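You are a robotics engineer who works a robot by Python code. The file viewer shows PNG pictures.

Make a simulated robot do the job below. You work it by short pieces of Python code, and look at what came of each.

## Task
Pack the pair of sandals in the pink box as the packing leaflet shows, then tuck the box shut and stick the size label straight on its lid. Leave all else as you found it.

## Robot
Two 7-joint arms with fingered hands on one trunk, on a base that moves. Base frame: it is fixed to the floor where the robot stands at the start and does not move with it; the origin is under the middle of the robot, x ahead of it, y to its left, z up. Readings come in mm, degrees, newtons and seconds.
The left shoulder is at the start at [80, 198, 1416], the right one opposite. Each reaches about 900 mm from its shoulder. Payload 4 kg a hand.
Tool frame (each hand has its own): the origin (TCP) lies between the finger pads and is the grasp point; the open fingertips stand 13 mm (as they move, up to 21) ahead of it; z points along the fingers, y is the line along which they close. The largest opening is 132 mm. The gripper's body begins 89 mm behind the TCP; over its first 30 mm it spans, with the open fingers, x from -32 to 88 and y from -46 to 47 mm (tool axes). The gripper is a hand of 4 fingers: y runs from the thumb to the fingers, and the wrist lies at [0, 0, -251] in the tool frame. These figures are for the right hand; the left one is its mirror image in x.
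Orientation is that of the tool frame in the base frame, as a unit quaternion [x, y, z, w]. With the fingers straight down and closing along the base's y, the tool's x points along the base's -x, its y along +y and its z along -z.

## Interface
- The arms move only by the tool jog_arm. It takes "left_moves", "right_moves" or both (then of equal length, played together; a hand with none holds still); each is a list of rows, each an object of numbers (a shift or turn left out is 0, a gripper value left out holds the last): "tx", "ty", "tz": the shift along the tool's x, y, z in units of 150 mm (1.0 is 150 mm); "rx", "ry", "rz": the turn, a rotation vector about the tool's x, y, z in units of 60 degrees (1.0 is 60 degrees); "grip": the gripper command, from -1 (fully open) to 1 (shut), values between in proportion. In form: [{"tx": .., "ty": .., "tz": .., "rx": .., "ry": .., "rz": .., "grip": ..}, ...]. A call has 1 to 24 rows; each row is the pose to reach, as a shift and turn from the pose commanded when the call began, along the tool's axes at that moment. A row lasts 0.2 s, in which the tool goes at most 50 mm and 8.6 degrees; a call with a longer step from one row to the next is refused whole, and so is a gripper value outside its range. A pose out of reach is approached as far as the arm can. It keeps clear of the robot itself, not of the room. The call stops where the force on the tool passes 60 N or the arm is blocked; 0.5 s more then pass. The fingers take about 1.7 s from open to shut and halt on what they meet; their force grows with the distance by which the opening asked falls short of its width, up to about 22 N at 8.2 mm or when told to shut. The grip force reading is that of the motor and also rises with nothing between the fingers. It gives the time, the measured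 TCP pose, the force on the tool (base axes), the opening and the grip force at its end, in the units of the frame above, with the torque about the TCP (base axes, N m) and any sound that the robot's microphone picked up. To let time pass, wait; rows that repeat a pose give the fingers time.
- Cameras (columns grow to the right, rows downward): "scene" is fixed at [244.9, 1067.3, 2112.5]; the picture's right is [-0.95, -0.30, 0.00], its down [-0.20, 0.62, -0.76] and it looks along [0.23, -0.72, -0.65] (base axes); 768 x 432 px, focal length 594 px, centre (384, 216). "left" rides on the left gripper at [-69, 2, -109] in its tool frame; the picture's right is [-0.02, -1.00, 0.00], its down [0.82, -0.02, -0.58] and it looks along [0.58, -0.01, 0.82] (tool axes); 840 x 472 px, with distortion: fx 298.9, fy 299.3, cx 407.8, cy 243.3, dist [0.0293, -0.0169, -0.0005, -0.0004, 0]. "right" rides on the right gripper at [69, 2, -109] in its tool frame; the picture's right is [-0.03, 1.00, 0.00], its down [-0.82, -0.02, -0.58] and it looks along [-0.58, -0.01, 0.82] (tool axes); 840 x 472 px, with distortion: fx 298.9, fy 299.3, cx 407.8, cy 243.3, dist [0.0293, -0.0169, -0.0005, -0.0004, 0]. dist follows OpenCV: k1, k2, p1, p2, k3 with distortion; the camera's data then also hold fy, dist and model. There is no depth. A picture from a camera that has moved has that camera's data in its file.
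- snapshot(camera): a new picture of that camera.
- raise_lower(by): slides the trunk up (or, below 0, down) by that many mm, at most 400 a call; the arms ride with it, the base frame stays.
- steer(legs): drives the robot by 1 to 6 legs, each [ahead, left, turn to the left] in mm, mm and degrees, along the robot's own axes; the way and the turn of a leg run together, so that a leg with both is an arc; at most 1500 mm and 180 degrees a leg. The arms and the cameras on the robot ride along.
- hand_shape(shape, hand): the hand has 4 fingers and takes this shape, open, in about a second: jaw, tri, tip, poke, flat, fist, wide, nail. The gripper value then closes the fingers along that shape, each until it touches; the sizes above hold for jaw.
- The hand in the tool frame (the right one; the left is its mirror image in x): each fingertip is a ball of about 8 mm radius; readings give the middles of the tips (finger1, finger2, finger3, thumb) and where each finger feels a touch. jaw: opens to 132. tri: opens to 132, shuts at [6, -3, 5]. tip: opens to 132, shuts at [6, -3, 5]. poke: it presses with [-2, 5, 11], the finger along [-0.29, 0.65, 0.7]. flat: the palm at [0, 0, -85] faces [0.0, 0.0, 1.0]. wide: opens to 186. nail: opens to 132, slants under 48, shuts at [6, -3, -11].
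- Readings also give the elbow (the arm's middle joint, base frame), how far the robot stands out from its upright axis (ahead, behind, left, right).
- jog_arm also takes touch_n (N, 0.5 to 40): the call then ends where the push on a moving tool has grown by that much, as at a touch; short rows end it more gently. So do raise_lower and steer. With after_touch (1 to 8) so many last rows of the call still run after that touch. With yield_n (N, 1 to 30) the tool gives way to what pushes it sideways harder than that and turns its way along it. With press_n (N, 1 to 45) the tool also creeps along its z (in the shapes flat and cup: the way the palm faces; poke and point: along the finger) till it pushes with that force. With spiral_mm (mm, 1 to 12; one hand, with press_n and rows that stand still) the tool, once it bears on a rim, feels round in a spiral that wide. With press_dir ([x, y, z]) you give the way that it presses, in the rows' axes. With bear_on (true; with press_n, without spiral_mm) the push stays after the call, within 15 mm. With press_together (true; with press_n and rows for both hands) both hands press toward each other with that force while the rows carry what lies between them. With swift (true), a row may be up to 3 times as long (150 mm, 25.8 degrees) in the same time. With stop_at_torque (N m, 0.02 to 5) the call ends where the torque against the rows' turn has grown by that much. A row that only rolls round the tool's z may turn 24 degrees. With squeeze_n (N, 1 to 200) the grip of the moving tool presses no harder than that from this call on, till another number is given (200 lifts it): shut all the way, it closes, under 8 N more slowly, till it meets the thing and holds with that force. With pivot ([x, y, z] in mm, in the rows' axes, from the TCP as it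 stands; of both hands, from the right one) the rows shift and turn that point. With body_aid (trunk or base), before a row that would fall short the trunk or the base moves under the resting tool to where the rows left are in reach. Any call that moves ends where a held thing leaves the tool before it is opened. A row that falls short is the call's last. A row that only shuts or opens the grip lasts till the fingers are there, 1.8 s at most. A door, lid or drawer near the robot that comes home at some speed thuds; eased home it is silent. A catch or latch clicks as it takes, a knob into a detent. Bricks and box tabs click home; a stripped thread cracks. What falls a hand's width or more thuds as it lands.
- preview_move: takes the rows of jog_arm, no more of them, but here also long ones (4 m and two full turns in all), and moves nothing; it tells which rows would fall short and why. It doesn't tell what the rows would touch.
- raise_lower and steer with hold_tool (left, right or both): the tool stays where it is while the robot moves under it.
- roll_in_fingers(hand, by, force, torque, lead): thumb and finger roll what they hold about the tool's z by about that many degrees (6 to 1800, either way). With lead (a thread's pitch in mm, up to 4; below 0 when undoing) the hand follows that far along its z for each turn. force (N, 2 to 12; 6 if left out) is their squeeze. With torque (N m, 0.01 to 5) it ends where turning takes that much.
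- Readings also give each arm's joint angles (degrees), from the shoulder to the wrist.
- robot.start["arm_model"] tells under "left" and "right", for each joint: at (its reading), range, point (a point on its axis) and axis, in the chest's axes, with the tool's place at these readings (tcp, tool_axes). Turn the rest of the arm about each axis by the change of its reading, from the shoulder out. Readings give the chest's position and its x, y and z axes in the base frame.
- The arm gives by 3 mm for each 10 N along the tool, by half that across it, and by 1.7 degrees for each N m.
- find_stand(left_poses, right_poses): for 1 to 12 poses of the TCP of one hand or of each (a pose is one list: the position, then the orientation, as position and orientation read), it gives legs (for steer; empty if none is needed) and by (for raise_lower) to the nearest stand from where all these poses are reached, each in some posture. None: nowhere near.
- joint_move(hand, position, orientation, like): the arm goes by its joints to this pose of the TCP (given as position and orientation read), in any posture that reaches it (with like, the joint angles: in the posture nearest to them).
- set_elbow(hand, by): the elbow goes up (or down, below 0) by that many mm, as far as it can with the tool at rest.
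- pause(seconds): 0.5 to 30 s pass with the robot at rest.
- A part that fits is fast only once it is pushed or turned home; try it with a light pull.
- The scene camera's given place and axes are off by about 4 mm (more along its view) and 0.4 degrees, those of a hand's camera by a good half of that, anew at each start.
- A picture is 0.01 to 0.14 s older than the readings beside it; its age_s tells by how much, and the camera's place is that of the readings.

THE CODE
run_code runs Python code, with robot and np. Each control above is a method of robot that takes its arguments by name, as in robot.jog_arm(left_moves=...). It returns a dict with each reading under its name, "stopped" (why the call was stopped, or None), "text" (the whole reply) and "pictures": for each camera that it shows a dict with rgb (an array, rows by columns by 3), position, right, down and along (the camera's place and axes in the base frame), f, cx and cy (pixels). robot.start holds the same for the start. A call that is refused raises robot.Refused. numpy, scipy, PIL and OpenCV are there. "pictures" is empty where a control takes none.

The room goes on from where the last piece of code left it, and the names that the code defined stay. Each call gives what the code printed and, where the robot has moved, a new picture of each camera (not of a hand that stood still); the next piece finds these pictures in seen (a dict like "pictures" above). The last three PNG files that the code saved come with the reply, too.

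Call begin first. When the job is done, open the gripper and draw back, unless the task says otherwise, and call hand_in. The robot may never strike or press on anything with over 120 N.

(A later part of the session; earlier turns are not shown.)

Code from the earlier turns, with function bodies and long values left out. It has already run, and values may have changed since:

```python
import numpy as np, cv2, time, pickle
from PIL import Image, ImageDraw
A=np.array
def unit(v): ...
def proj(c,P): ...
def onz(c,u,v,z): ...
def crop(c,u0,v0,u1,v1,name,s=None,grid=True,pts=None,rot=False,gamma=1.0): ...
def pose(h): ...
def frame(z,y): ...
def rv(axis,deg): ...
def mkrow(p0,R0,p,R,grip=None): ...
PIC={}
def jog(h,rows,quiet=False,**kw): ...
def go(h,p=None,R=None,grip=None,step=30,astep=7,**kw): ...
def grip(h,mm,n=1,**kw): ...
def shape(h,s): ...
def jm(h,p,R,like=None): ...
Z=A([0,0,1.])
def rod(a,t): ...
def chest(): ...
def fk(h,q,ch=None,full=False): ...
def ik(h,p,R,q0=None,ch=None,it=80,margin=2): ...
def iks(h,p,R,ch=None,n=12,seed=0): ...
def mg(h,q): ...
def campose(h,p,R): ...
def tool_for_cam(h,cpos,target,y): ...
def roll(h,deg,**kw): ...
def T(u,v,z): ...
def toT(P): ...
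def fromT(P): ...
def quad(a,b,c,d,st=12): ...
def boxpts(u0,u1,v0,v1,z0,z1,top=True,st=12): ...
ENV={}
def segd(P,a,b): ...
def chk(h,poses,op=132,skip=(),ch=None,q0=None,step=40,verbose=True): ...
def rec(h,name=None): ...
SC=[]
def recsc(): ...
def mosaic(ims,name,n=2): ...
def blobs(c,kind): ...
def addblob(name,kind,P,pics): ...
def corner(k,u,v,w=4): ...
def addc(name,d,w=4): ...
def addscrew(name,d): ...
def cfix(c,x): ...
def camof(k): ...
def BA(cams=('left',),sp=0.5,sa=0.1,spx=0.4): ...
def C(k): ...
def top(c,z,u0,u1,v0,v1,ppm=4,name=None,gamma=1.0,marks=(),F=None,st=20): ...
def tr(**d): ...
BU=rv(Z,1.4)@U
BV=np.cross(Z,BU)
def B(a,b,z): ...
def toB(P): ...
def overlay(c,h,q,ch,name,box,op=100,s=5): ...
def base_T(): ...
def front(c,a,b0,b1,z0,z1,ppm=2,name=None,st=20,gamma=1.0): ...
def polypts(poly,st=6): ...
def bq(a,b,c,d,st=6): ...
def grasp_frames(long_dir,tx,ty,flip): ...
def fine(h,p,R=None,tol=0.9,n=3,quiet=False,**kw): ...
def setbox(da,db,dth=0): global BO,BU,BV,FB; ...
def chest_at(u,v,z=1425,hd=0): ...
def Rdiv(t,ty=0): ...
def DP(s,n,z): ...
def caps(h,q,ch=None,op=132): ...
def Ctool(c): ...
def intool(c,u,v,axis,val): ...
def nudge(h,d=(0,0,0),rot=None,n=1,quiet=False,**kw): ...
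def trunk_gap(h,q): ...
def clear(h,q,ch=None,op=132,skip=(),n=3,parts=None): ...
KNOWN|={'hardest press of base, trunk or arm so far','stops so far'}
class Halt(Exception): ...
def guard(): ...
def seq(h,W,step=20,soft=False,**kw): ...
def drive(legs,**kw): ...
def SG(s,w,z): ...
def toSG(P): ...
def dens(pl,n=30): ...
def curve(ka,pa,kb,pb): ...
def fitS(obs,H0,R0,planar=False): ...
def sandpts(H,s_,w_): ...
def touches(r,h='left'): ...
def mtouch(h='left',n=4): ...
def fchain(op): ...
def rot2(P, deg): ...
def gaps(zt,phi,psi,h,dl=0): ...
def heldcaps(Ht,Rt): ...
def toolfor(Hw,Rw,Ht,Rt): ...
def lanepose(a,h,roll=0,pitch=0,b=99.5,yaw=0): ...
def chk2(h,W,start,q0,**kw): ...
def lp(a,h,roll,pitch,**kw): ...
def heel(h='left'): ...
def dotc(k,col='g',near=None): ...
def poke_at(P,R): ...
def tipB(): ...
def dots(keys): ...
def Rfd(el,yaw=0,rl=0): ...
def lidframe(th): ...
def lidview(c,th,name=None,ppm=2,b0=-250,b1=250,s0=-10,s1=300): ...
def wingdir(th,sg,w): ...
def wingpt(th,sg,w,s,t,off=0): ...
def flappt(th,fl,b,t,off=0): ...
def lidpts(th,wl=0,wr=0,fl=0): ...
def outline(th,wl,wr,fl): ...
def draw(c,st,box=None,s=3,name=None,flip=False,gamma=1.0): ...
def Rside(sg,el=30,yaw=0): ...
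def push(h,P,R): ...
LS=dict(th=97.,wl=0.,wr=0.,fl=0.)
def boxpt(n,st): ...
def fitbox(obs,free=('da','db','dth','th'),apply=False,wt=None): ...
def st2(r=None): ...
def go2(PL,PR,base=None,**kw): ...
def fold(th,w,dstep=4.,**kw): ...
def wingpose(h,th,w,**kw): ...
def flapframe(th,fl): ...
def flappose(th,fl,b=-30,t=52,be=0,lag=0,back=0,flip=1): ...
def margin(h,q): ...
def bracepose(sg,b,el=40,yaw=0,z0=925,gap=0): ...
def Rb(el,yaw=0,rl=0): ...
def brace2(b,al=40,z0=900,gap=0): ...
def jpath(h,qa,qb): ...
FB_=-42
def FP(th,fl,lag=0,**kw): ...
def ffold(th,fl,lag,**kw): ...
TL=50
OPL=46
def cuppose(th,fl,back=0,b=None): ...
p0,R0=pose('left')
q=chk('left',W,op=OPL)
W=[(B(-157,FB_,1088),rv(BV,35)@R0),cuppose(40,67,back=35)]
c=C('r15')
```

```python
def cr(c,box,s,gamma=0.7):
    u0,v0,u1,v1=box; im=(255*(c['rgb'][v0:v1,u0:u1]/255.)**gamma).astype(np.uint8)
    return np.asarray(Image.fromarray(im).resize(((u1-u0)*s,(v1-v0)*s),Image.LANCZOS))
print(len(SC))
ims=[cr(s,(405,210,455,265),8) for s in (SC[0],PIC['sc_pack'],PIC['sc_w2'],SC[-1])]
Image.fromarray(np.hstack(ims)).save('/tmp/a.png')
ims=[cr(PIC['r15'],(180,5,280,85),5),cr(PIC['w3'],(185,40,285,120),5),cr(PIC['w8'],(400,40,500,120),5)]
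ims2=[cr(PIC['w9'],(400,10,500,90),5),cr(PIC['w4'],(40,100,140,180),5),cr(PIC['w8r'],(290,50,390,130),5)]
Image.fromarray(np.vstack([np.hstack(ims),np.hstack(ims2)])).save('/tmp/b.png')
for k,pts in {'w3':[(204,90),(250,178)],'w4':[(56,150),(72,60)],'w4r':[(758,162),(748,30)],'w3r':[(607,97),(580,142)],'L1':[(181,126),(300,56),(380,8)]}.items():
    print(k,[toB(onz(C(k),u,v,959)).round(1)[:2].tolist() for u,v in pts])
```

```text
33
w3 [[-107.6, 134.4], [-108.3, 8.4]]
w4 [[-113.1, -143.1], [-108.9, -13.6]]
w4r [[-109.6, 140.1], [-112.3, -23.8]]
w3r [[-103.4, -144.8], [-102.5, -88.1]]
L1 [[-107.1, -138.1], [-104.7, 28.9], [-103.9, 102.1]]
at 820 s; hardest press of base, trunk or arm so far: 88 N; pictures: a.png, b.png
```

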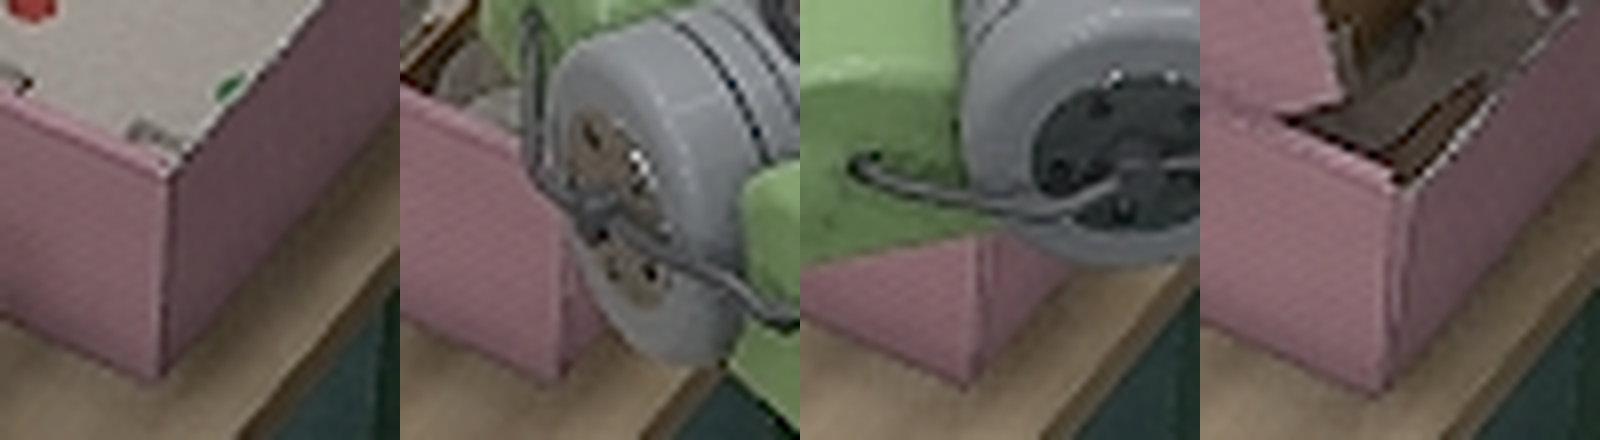

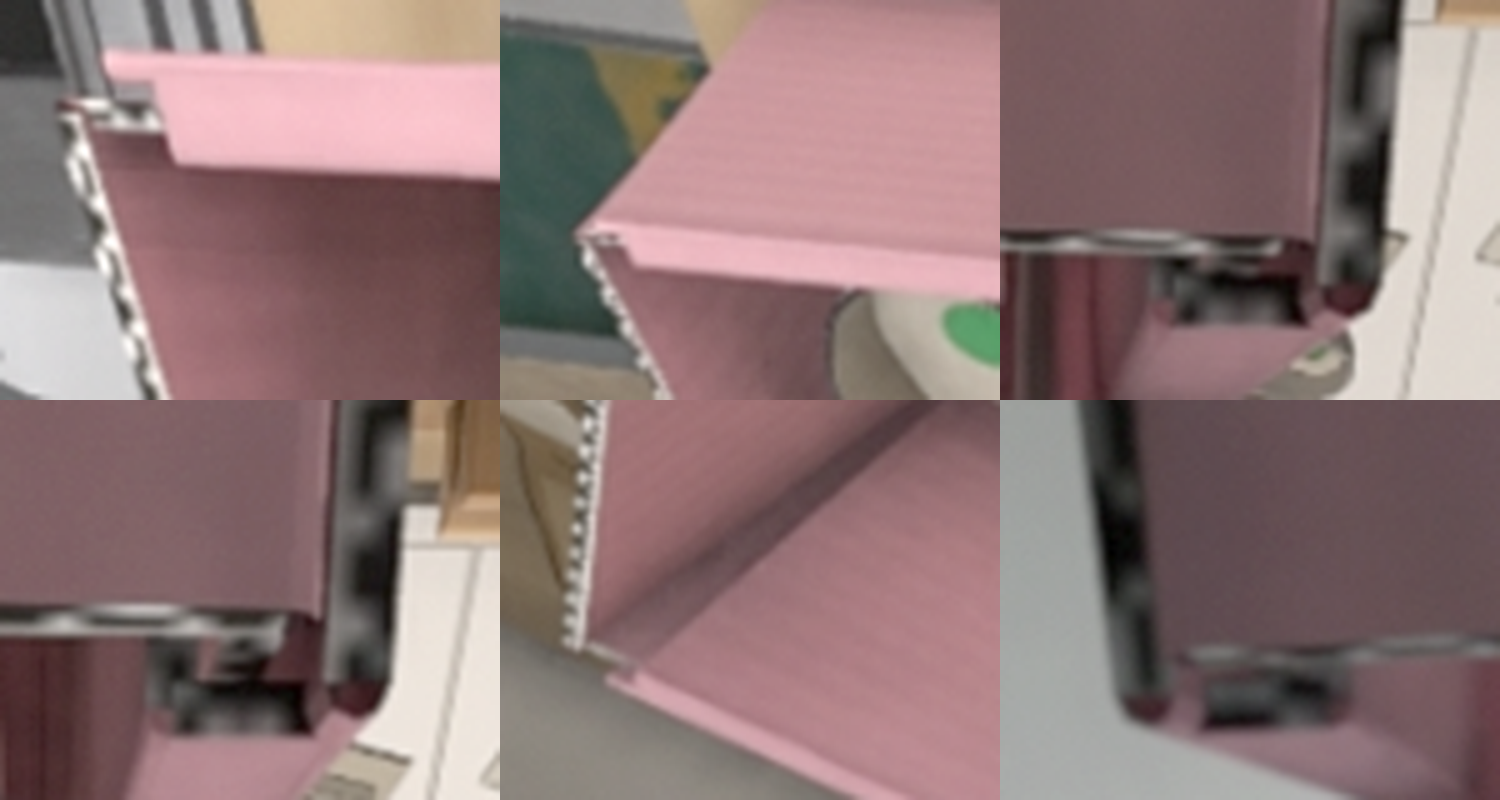

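```python
cc_=dict(th=40.,fl=67.)
def cmove(th,fl,**kw):
    n=int(np.ceil(max(abs(th-cc_['th'])/1.2,abs(fl-cc_['fl'])/4,1)))
    p0,R0=pose('left')
    rows=[mkrow(p0,R0,*cuppose(*[a+(b-a)*i/n for a,b in zip(cc_.values(),(th,fl))])) for i in range(1,n+1)]
    r=jog('left',rows,quiet=True,**kw)
    if r['stopped']: st2(); raise Halt(r['stopped'])
    cc_.update(th=th,fl=fl); print(cc_); r=st2(); print('  ',r.get('left_touch')); return r
r=go('left',*cuppose(40,67),step=4,quiet=True)
cmove(39,90,touch_n=12); rec('left','f10')
cmove(36,110,touch_n=12)
cmove(27,111,touch_n=12)
rec('left','f11'); recsc()
draw(C(SC[-1]),(27,88,88,107),box=(340,110,520,280),s=6,name='/tmp/b.png')
mosaic([PIC['f10']['rgb'],draw(C('f11'),(27,88,88,107),s=1)],'/tmp/a.png',n=1)
```

```text
{'th': 39, 'fl': 90}
  left B [ -75.9  -41.5 1080. ] F(a,b,z) [-1.6  0.7  2.3] M [-0.02  0.03 -0.01] open 45.4 touch 1
  right B [127.8 -86.2 924.8] F(a,b,z) [ 2.1 -0.3  0.2] M [ 0.01  0.07 -0.02] open 49.4 touch 1
   [None, [18.8, 32.2, 14.9], None, None]
{'th': 36, 'fl': 110}
  left B [ -65.9  -42.4 1056.8] F(a,b,z) [-3.9  0.5  2.8] M [-0.    0.16 -0.03] open 45.7 touch 2
  right B [127.6 -86.3 924.7] F(a,b,z) [ 2.3 -0.6  0.1] M [-0.01  0.07 -0.11] open 49.7 touch 1
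   [[-14.6, 30.8, 13.7], [22.0, 31.2, 14.0], None, None]
{'th': 27, 'fl': 111}
  left B [ -77.4  -42.6 1029.2] F(a,b,z) [-2.6 -0.7  2.1] M [-0.03  0.07 -0.02] open 44.7 touch 4
  right B [127.7 -86.1 924.5] F(a,b,z) [ 2.3  0.3 -0.1] M [-0.02  0.07 -0.07] open 50.3 touch 1
   [[-19.4, 31.3, 15.0], [17.8, 32.1, 14.8], [17.6, -23.6, 7.3], [-17.1, -24.2, 6.8]]
at 829 s; hardest press of base, trunk or arm so far: 88 N; pictures: scene, left, b.png, a.png
```

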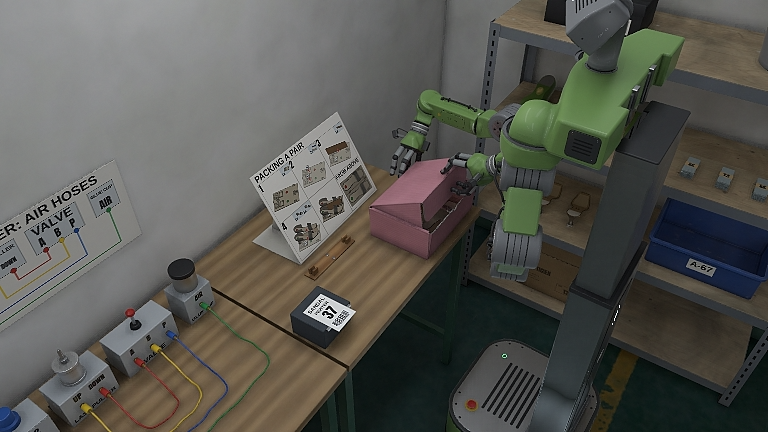

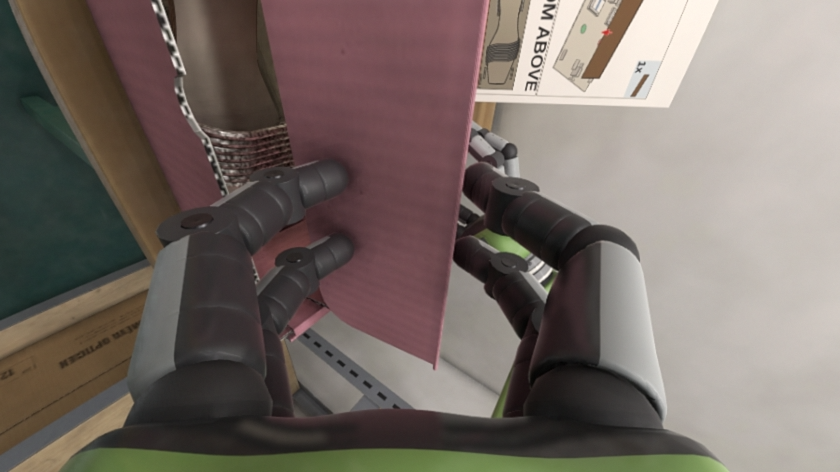

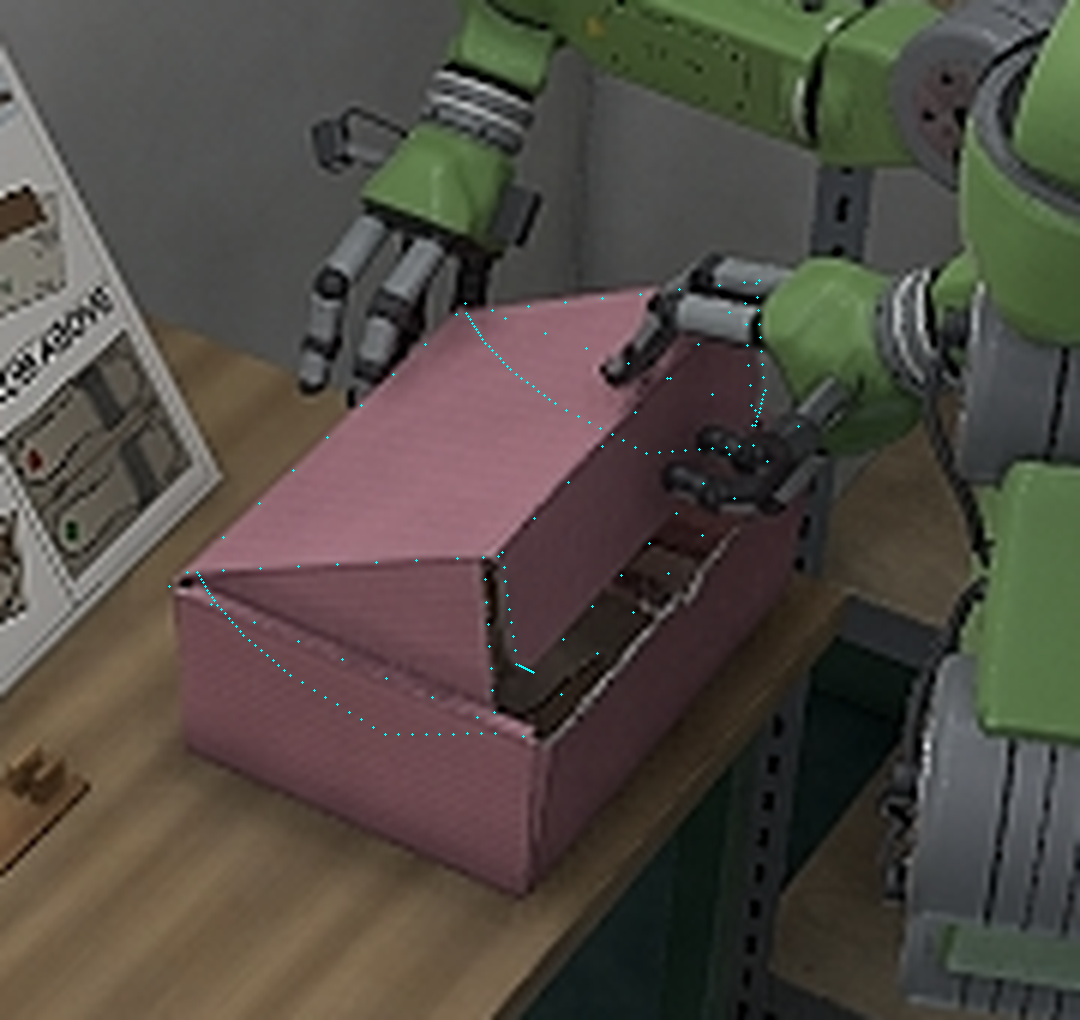

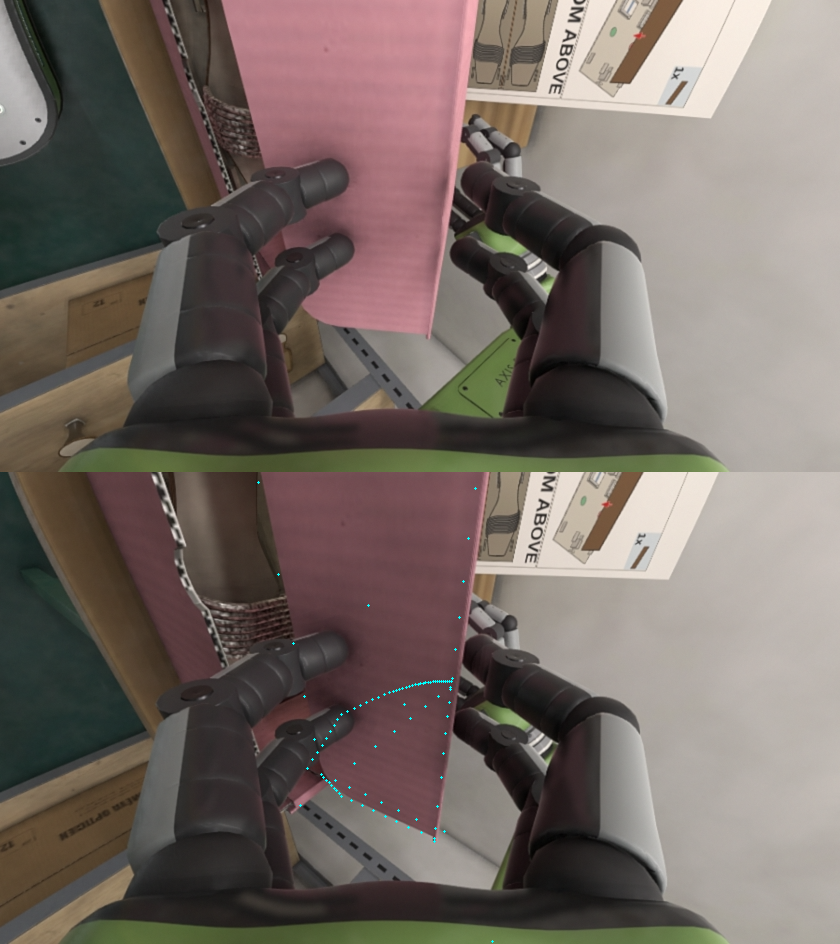

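```python
cmove(23,109,touch_n=6)
cmove(19,107,touch_n=6)
rec('left','f12'); recsc()
draw(C(SC[-1]),(19,88,88,104),box=(340,110,520,280),s=6,name='/tmp/b.png');None
```

```text
{'th': 23, 'fl': 109}
  left B [ -84.8  -41.4 1018.3] F(a,b,z) [-0.7 -1.2  1.6] M [-0.04  0.05 -0.04] open 44.7 touch 3
  right B [129.3 -85.3 924.4] F(a,b,z) [ 1.9 -0.1 -0.3] M [-0.    0.05 -0.06] open 50.0 touch 1
   [None, [19.6, 31.2, 14.9], [18.3, -25.0, 5.6], [-18.1, -23.9, 7.3]]
{'th': 19, 'fl': 107}
  left B [ -89.8  -42.1 1005.7] F(a,b,z) [-2.3  0.6  1.4] M [-0.02  0.08 -0.05] open 47.0 touch 2
  right B [129.3 -85.  924.6] F(a,b,z) [ 2.   0.2 -0.4] M [-0.01  0.05 -0.08] open 50.1 touch 1
   [None, [19.4, 30.6, 14.5], [18.2, -23.3, 6.1], None]
at 832 s; hardest press of base, trunk or arm so far: 88 N; pictures: scene, left, b.png
```

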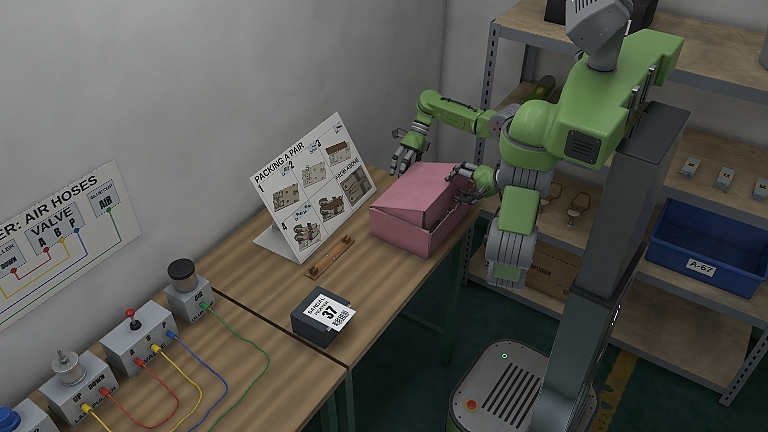

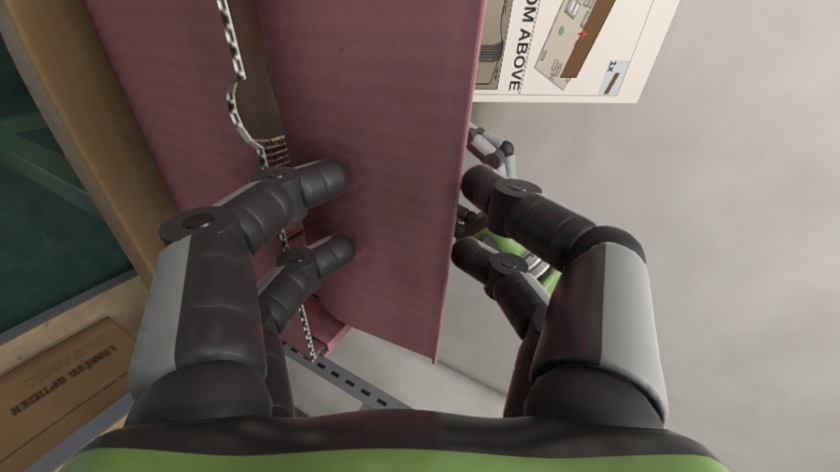

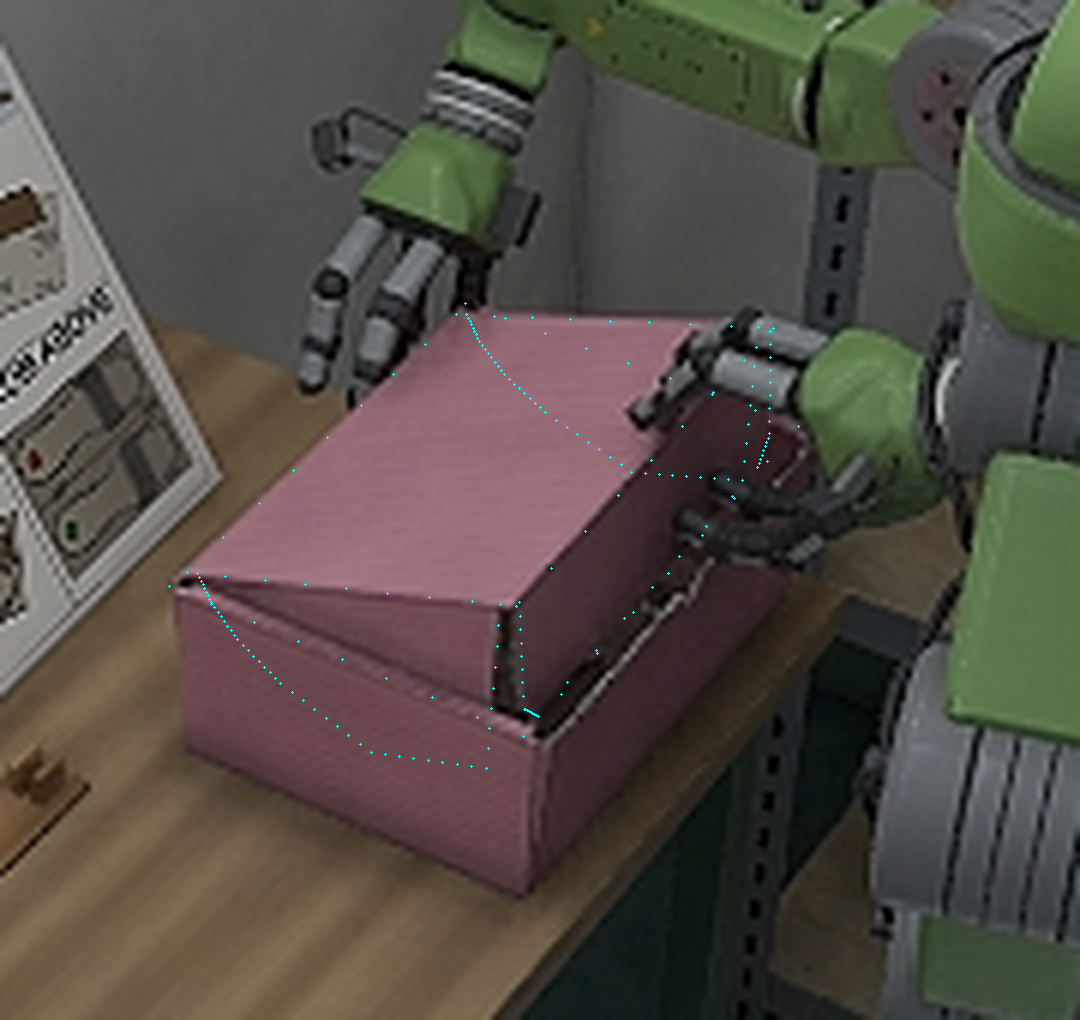

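```python
def lidpress(th,pitch,s=181.3,b=None,op=OPL):
    O,e,n=lidframe(th); up=O+e*s+BV*(FB_ if b is None else b)-n*10.6
    c_,s_=np.cos(np.radians(pitch)),np.sin(np.radians(pitch)); R=frame(BU*c_-Z*s_,-BU*s_-Z*c_)
    return up-R@A([0,-op/2-8,5]),R
lp_=dict(th=19.,pitch=28.8)
def lmove(th,pitch,**kw):
    n=int(np.ceil(max(abs(th-lp_['th'])/1.0,abs(pitch-lp_['pitch'])/4,1)))
    p0,R0=pose('left')
    rows=[mkrow(p0,R0,*lidpress(*[a+(b-a)*i/n for a,b in zip(lp_.values(),(th,pitch))])) for i in range(1,n+1)]
    r=jog('left',rows,quiet=True,**kw)
    ex={k:r[k] for k in r if k not in KNOWN and 'joints allow' not in k and 'touch' not in k and 'mean force' not in k}
    if ex: print(ex)
    if r['stopped']: st2(); raise Halt(r['stopped'])
    lp_.update(th=th,pitch=pitch); print(lp_); r=st2(); print('  ',r.get('left_touch')); return r
chk('left',[lidpress(16,48),lidpress(12,64),lidpress(0,66)],op=OPL,skip=('lid',))
lmove(16.5,46,touch_n=8)
lmove(13,62,touch_n=8)
rec('left','f13'); recsc()
draw(C(SC[-1]),(13,88,88,95),box=(340,110,520,280),s=6,name='/tmp/b.png');None
```

```text
[ 556.37 -197.5  1003.14] q [ -64.  -35.   59.   95.    3. -121.  -85.] err 0.1 worst [(11, 'box', 'tip'), (71, 'sandGbox', 'tip'), (114, 'div', 'tip')] end [(15, 'box', 'tip'), (75, 'sandGbox', 'tip'), (111, 'div', 'tip')]
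[ 548.92 -197.76  998.97] q [ -55.  -33.   69.   87.   28. -136.  -81.] err 0.0 worst [(21, 'box', 'tip'), (79, 'sandGbox', 'tip'), (107, 'div', 'tip')] end [(26, 'box', 'tip'), (83, 'sandGbox', 'tip'), (104, 'div', 'tip')]
[ 542.46 -197.98  962.56] q [ -55.  -33.   64.   87.   27. -130.  -83.] err 0.0 worst [(15, 'box', 'tip'), (59, 'sandGbox', 'tip'), (85, 'div', 'tip')] end [(15, 'box', 'tip'), (59, 'sandGbox', 'tip'), (85, 'div', 'tip')]
{'th': 16.5, 'pitch': 46}
  left B [ -94.8  -43.2 1002.6] F(a,b,z) [1.2 0.6 2.1] M [ 0.01 -0.06  0.02] open 47.1 touch 2
  right B [129.4 -85.3 924.4] F(a,b,z) [ 1.3 -0.1 -0.2] M [-0.    0.01 -0.05] open 50.1 touch 1
   [None, None, [17.8, -24.6, 7.6], [-19.3, -24.8, 8.2]]
{'th': 13, 'pitch': 62}
  left B [-103.4  -39.8 1001.2] F(a,b,z) [ 0.1 -0.1  0.9] M [-0.03 -0.01 -0.02] open 45.3 touch 2
  right B [129.2 -85.3 924.5] F(a,b,z) [ 1.1  0.1 -0. ] M [ 0.03  0.04 -0.02] open 50.1 touch 1
   [None, None, [17.7, -26.7, 10.8], [-19.1, -25.4, 10.9]]
at 836 s; hardest press of base, trunk or arm so far: 88 N; pictures: scene, left, b.png
```

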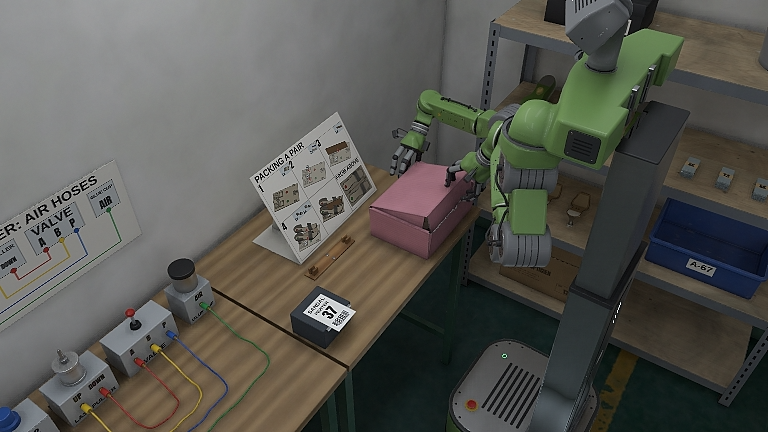

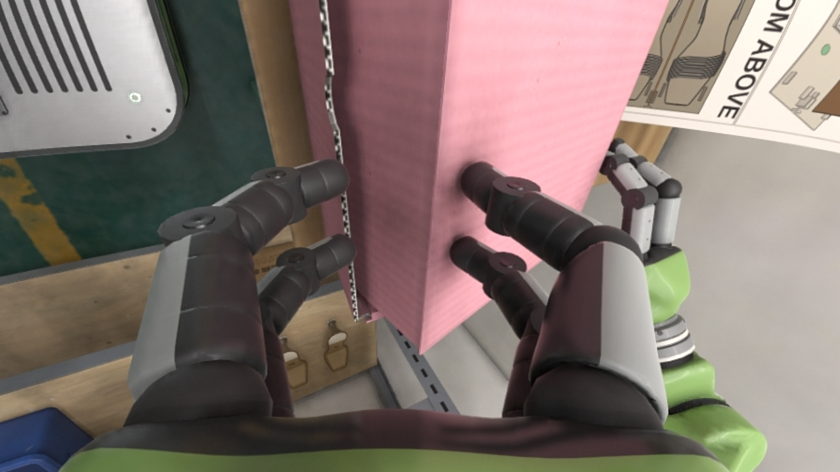

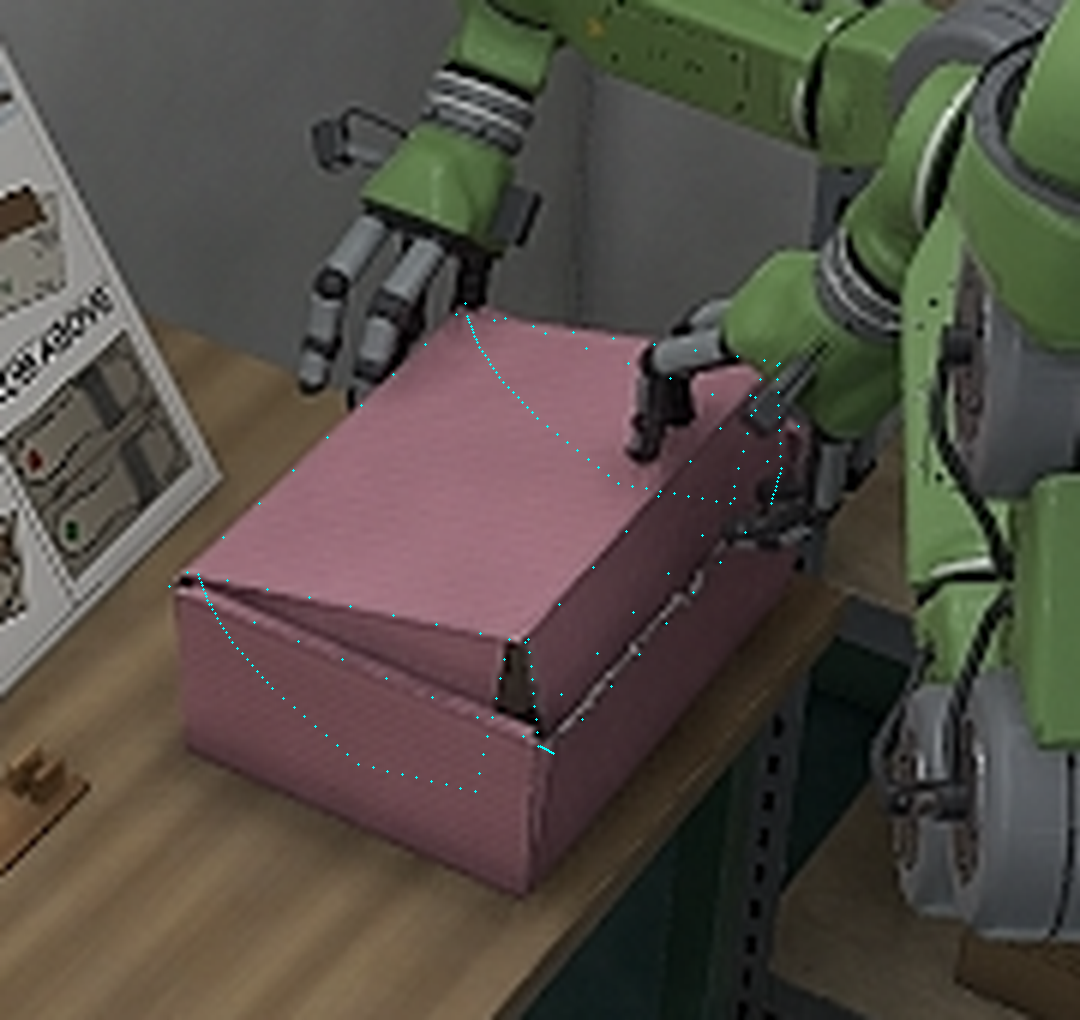

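```python
for th in (9,5,2,0.3):
    r=lmove(th,70,touch_n=8)
rec('left','f14'); recsc()
draw(C(SC[-1]),(0,88,88,90),box=(340,110,520,280),s=6,name='/tmp/b.png');None
```

```text
{'th': 9, 'pitch': 70}
  left B [-105.5  -43.   992.2] F(a,b,z) [0.7 0.  1.4] M [ 0.02 -0.05  0.  ] open 46.5 touch 2
  right B [129.3 -85.3 924.5] F(a,b,z) [ 1.3  0.1 -0.4] M [-0.01  0.01 -0.04] open 50.0 touch 1
   [None, None, [15.9, -31.4, 13.8], [-18.6, -27.5, 11.9]]
{'th': 5, 'pitch': 70}
  left B [-109.9  -41.3  982.9] F(a,b,z) [0.1 0.7 3.2] M [-0.04 -0.11  0.05] open 45.5 touch 1
  right B [129.1 -85.3 924.5] F(a,b,z) [ 1.  -0.3 -0.3] M [-0.03  0.06 -0.02] open 49.9 touch 1
   [None, None, [18.7, -30.5, 14.0], None]
{'stopped in row 3 (left hand)': "the force on the tool changed by as much as was asked; the commanded pose now lies on the row's line, as far along as the tool got"}
  left B [-109.4  -43.1  983.2] F(a,b,z) [-0.6  0.4  4.4] M [-0.08 -0.15  0.07] open 45.5 touch 1
  right B [129.1 -85.3 924.6] F(a,b,z) [ 1.5  0.  -0.2] M [-0.04 -0.   -0.06] open 49.8 touch 1
Traceback (most recent call last):
  File "code211", line 2, in <module>
    r=lmove(th,70,touch_n=8)
  File "code210", line 13, in lmove
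    if r['stopped']: st2(); raise Halt(r['stopped'])
                            ^^^^^^^^^^^^^^^^^^^^^^^^
Halt: stopped in row 3 (left hand): the force on the tool changed by as much as was asked; the commanded pose now lies on the row's line, as far along as the tool got
at 842 s; hardest press of base, trunk or arm so far: 88 N; pictures: scene, left
```

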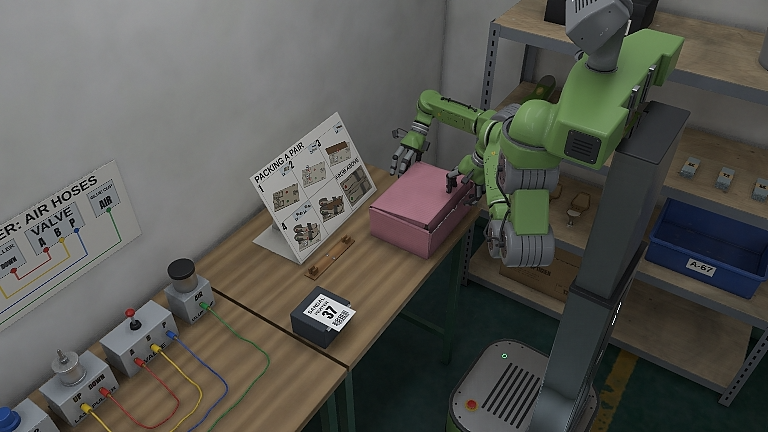

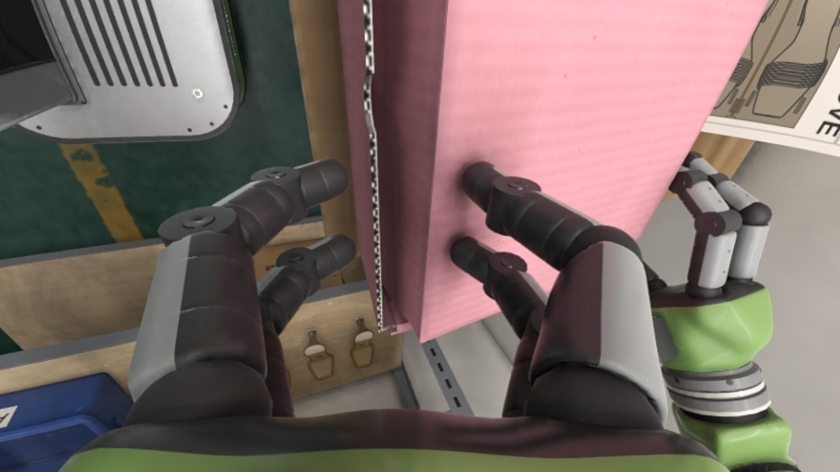

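```python
rec('left','f14'); recsc()
crop(C(SC[-1]),355,150,495,270,'/tmp/c.png',s=8)
ims=[cr(PIC['p6'],(110,70,230,150),6),cr(PIC['p7'],(130,110,250,190),6)]
ims2=[cr(PIC['p6'],(600,80,720,160),6),cr(PIC['r9'],(250,20,370,100),6)]
Image.fromarray(np.vstack([np.hstack(ims),np.hstack(ims2)])).save('/tmp/a.png')
crop(C('f14'),340,250,460,370,'/tmp/b.png',s=8,gamma=0.7)
```

```text
at 842 s; hardest press of base, trunk or arm so far: 88 N; pictures: c.png, a.png, b.png
```

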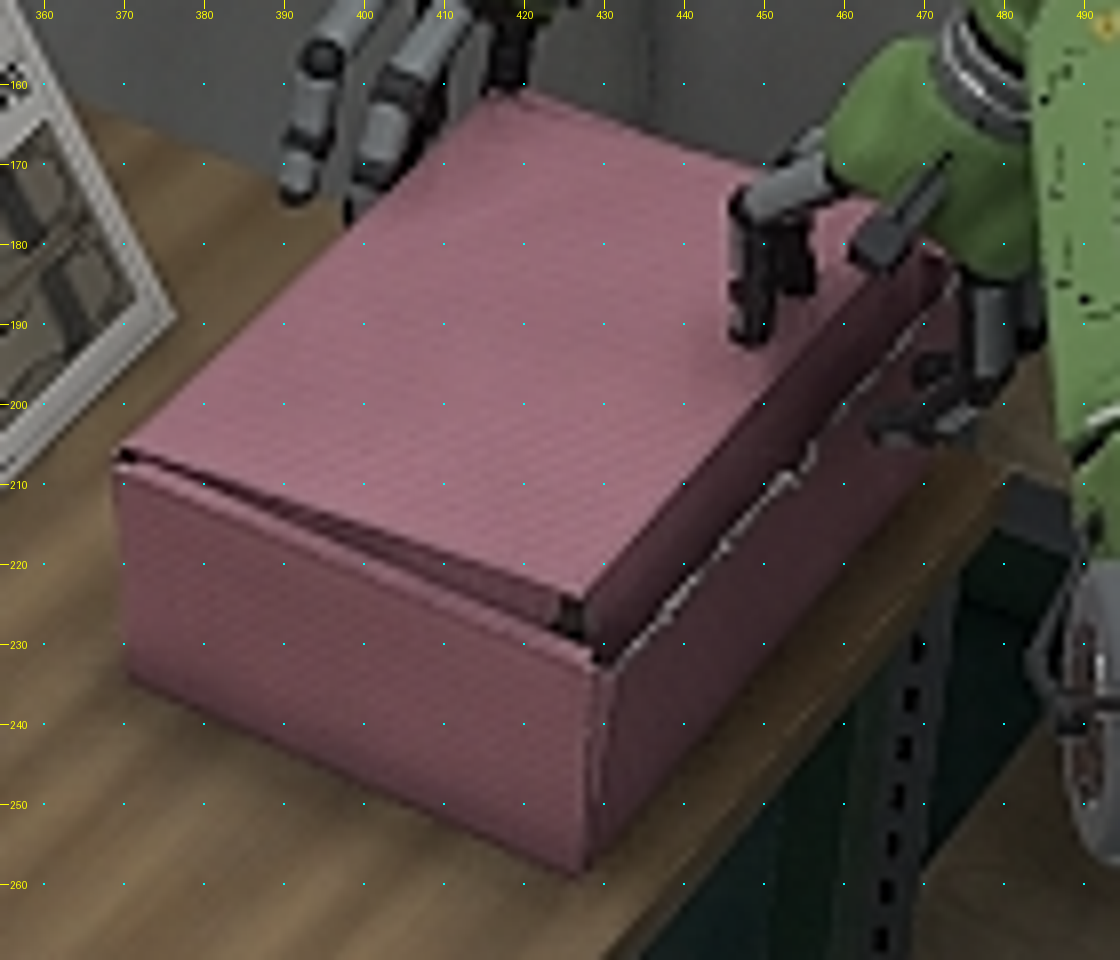

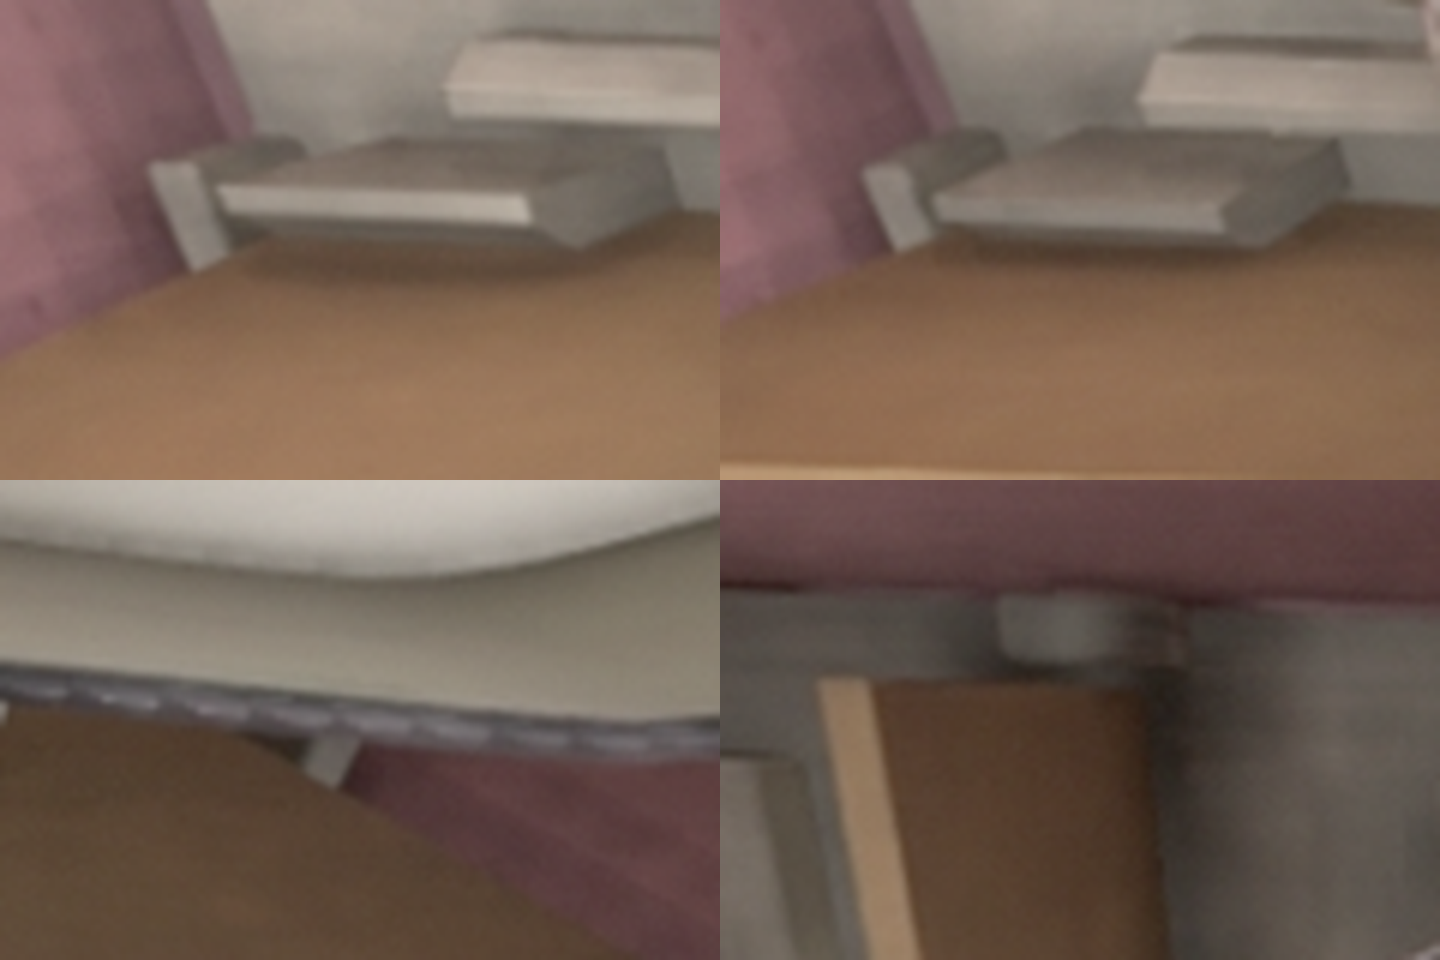

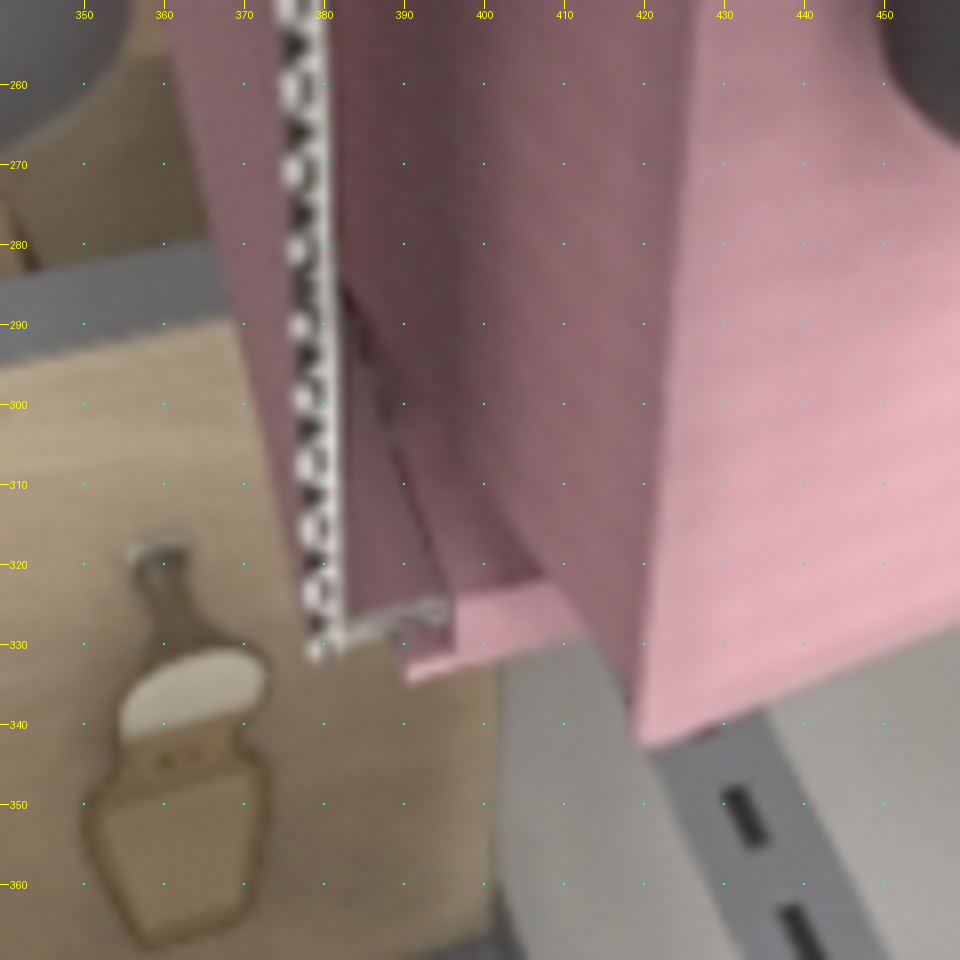

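```python
ims=[cr(PIC['p5'],(500,60,620,140),6),cr(PIC['p5'],(220,50,340,130),6)]
ims2=[cr(PIC['p9'],(520,5,640,85),6),cr(PIC['p9'],(150,5,270,85),6)]
ims3=[cr(PIC['p8'],(500,90,620,170),6),cr(PIC['r14'],(440,70,560,150),6)]
Image.fromarray(np.vstack([np.hstack(ims),np.hstack(ims2),np.hstack(ims3)])).save('/tmp/a.png')
c=C('p6')
print('toe stop top',[toB(onz(c,u,v,870.5)).round(1) for u,v in[(135,97.5),(142,97),(141.5,115),(148,113)]])
print('tray edge',toB(onz(c,151.7,91.7,855.5)),'wall foot',toB(onz(c,145,92.5,853)))
print('heel stop top',[toB(onz(c,u,v,870.5)).round(1) for u,v in[(650,129),(656,131),(660,123)]])
print('div ends',[toB(onz(c,u,v,925.5)).round(1) for u,v in[(58,160),(735,180)]])
print('rim ends',[toB(onz(c,u,v,959)).round(1) for u,v in[(78,383),(690,392)]])
```

```text
toe stop top [array([  -2.5, -132.5,  870.5]), array([  -2.8, -128.9,  870.5]), array([   5.6, -133.3,  870.5]), array([   4.6, -129.5,  870.5])]
tray edge [  -2.72 -134.5   855.5 ] wall foot [  -1.85 -140.25  853.  ]
heel stop top [array([  8.1, 129. , 870.5]), array([  9.1, 132.6, 870.5]), array([  5.1, 132.7, 870.5])]
div ends [array([   8.8, -126.8,  925.5]), array([ 12.4, 128. , 925.5])]
rim ends [array([ 101.5, -146.8,  959. ]), array([103.4, 136.2, 959. ])]
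at 842 s; hardest press of base, trunk or arm so far: 88 N; pictures: a.png
```

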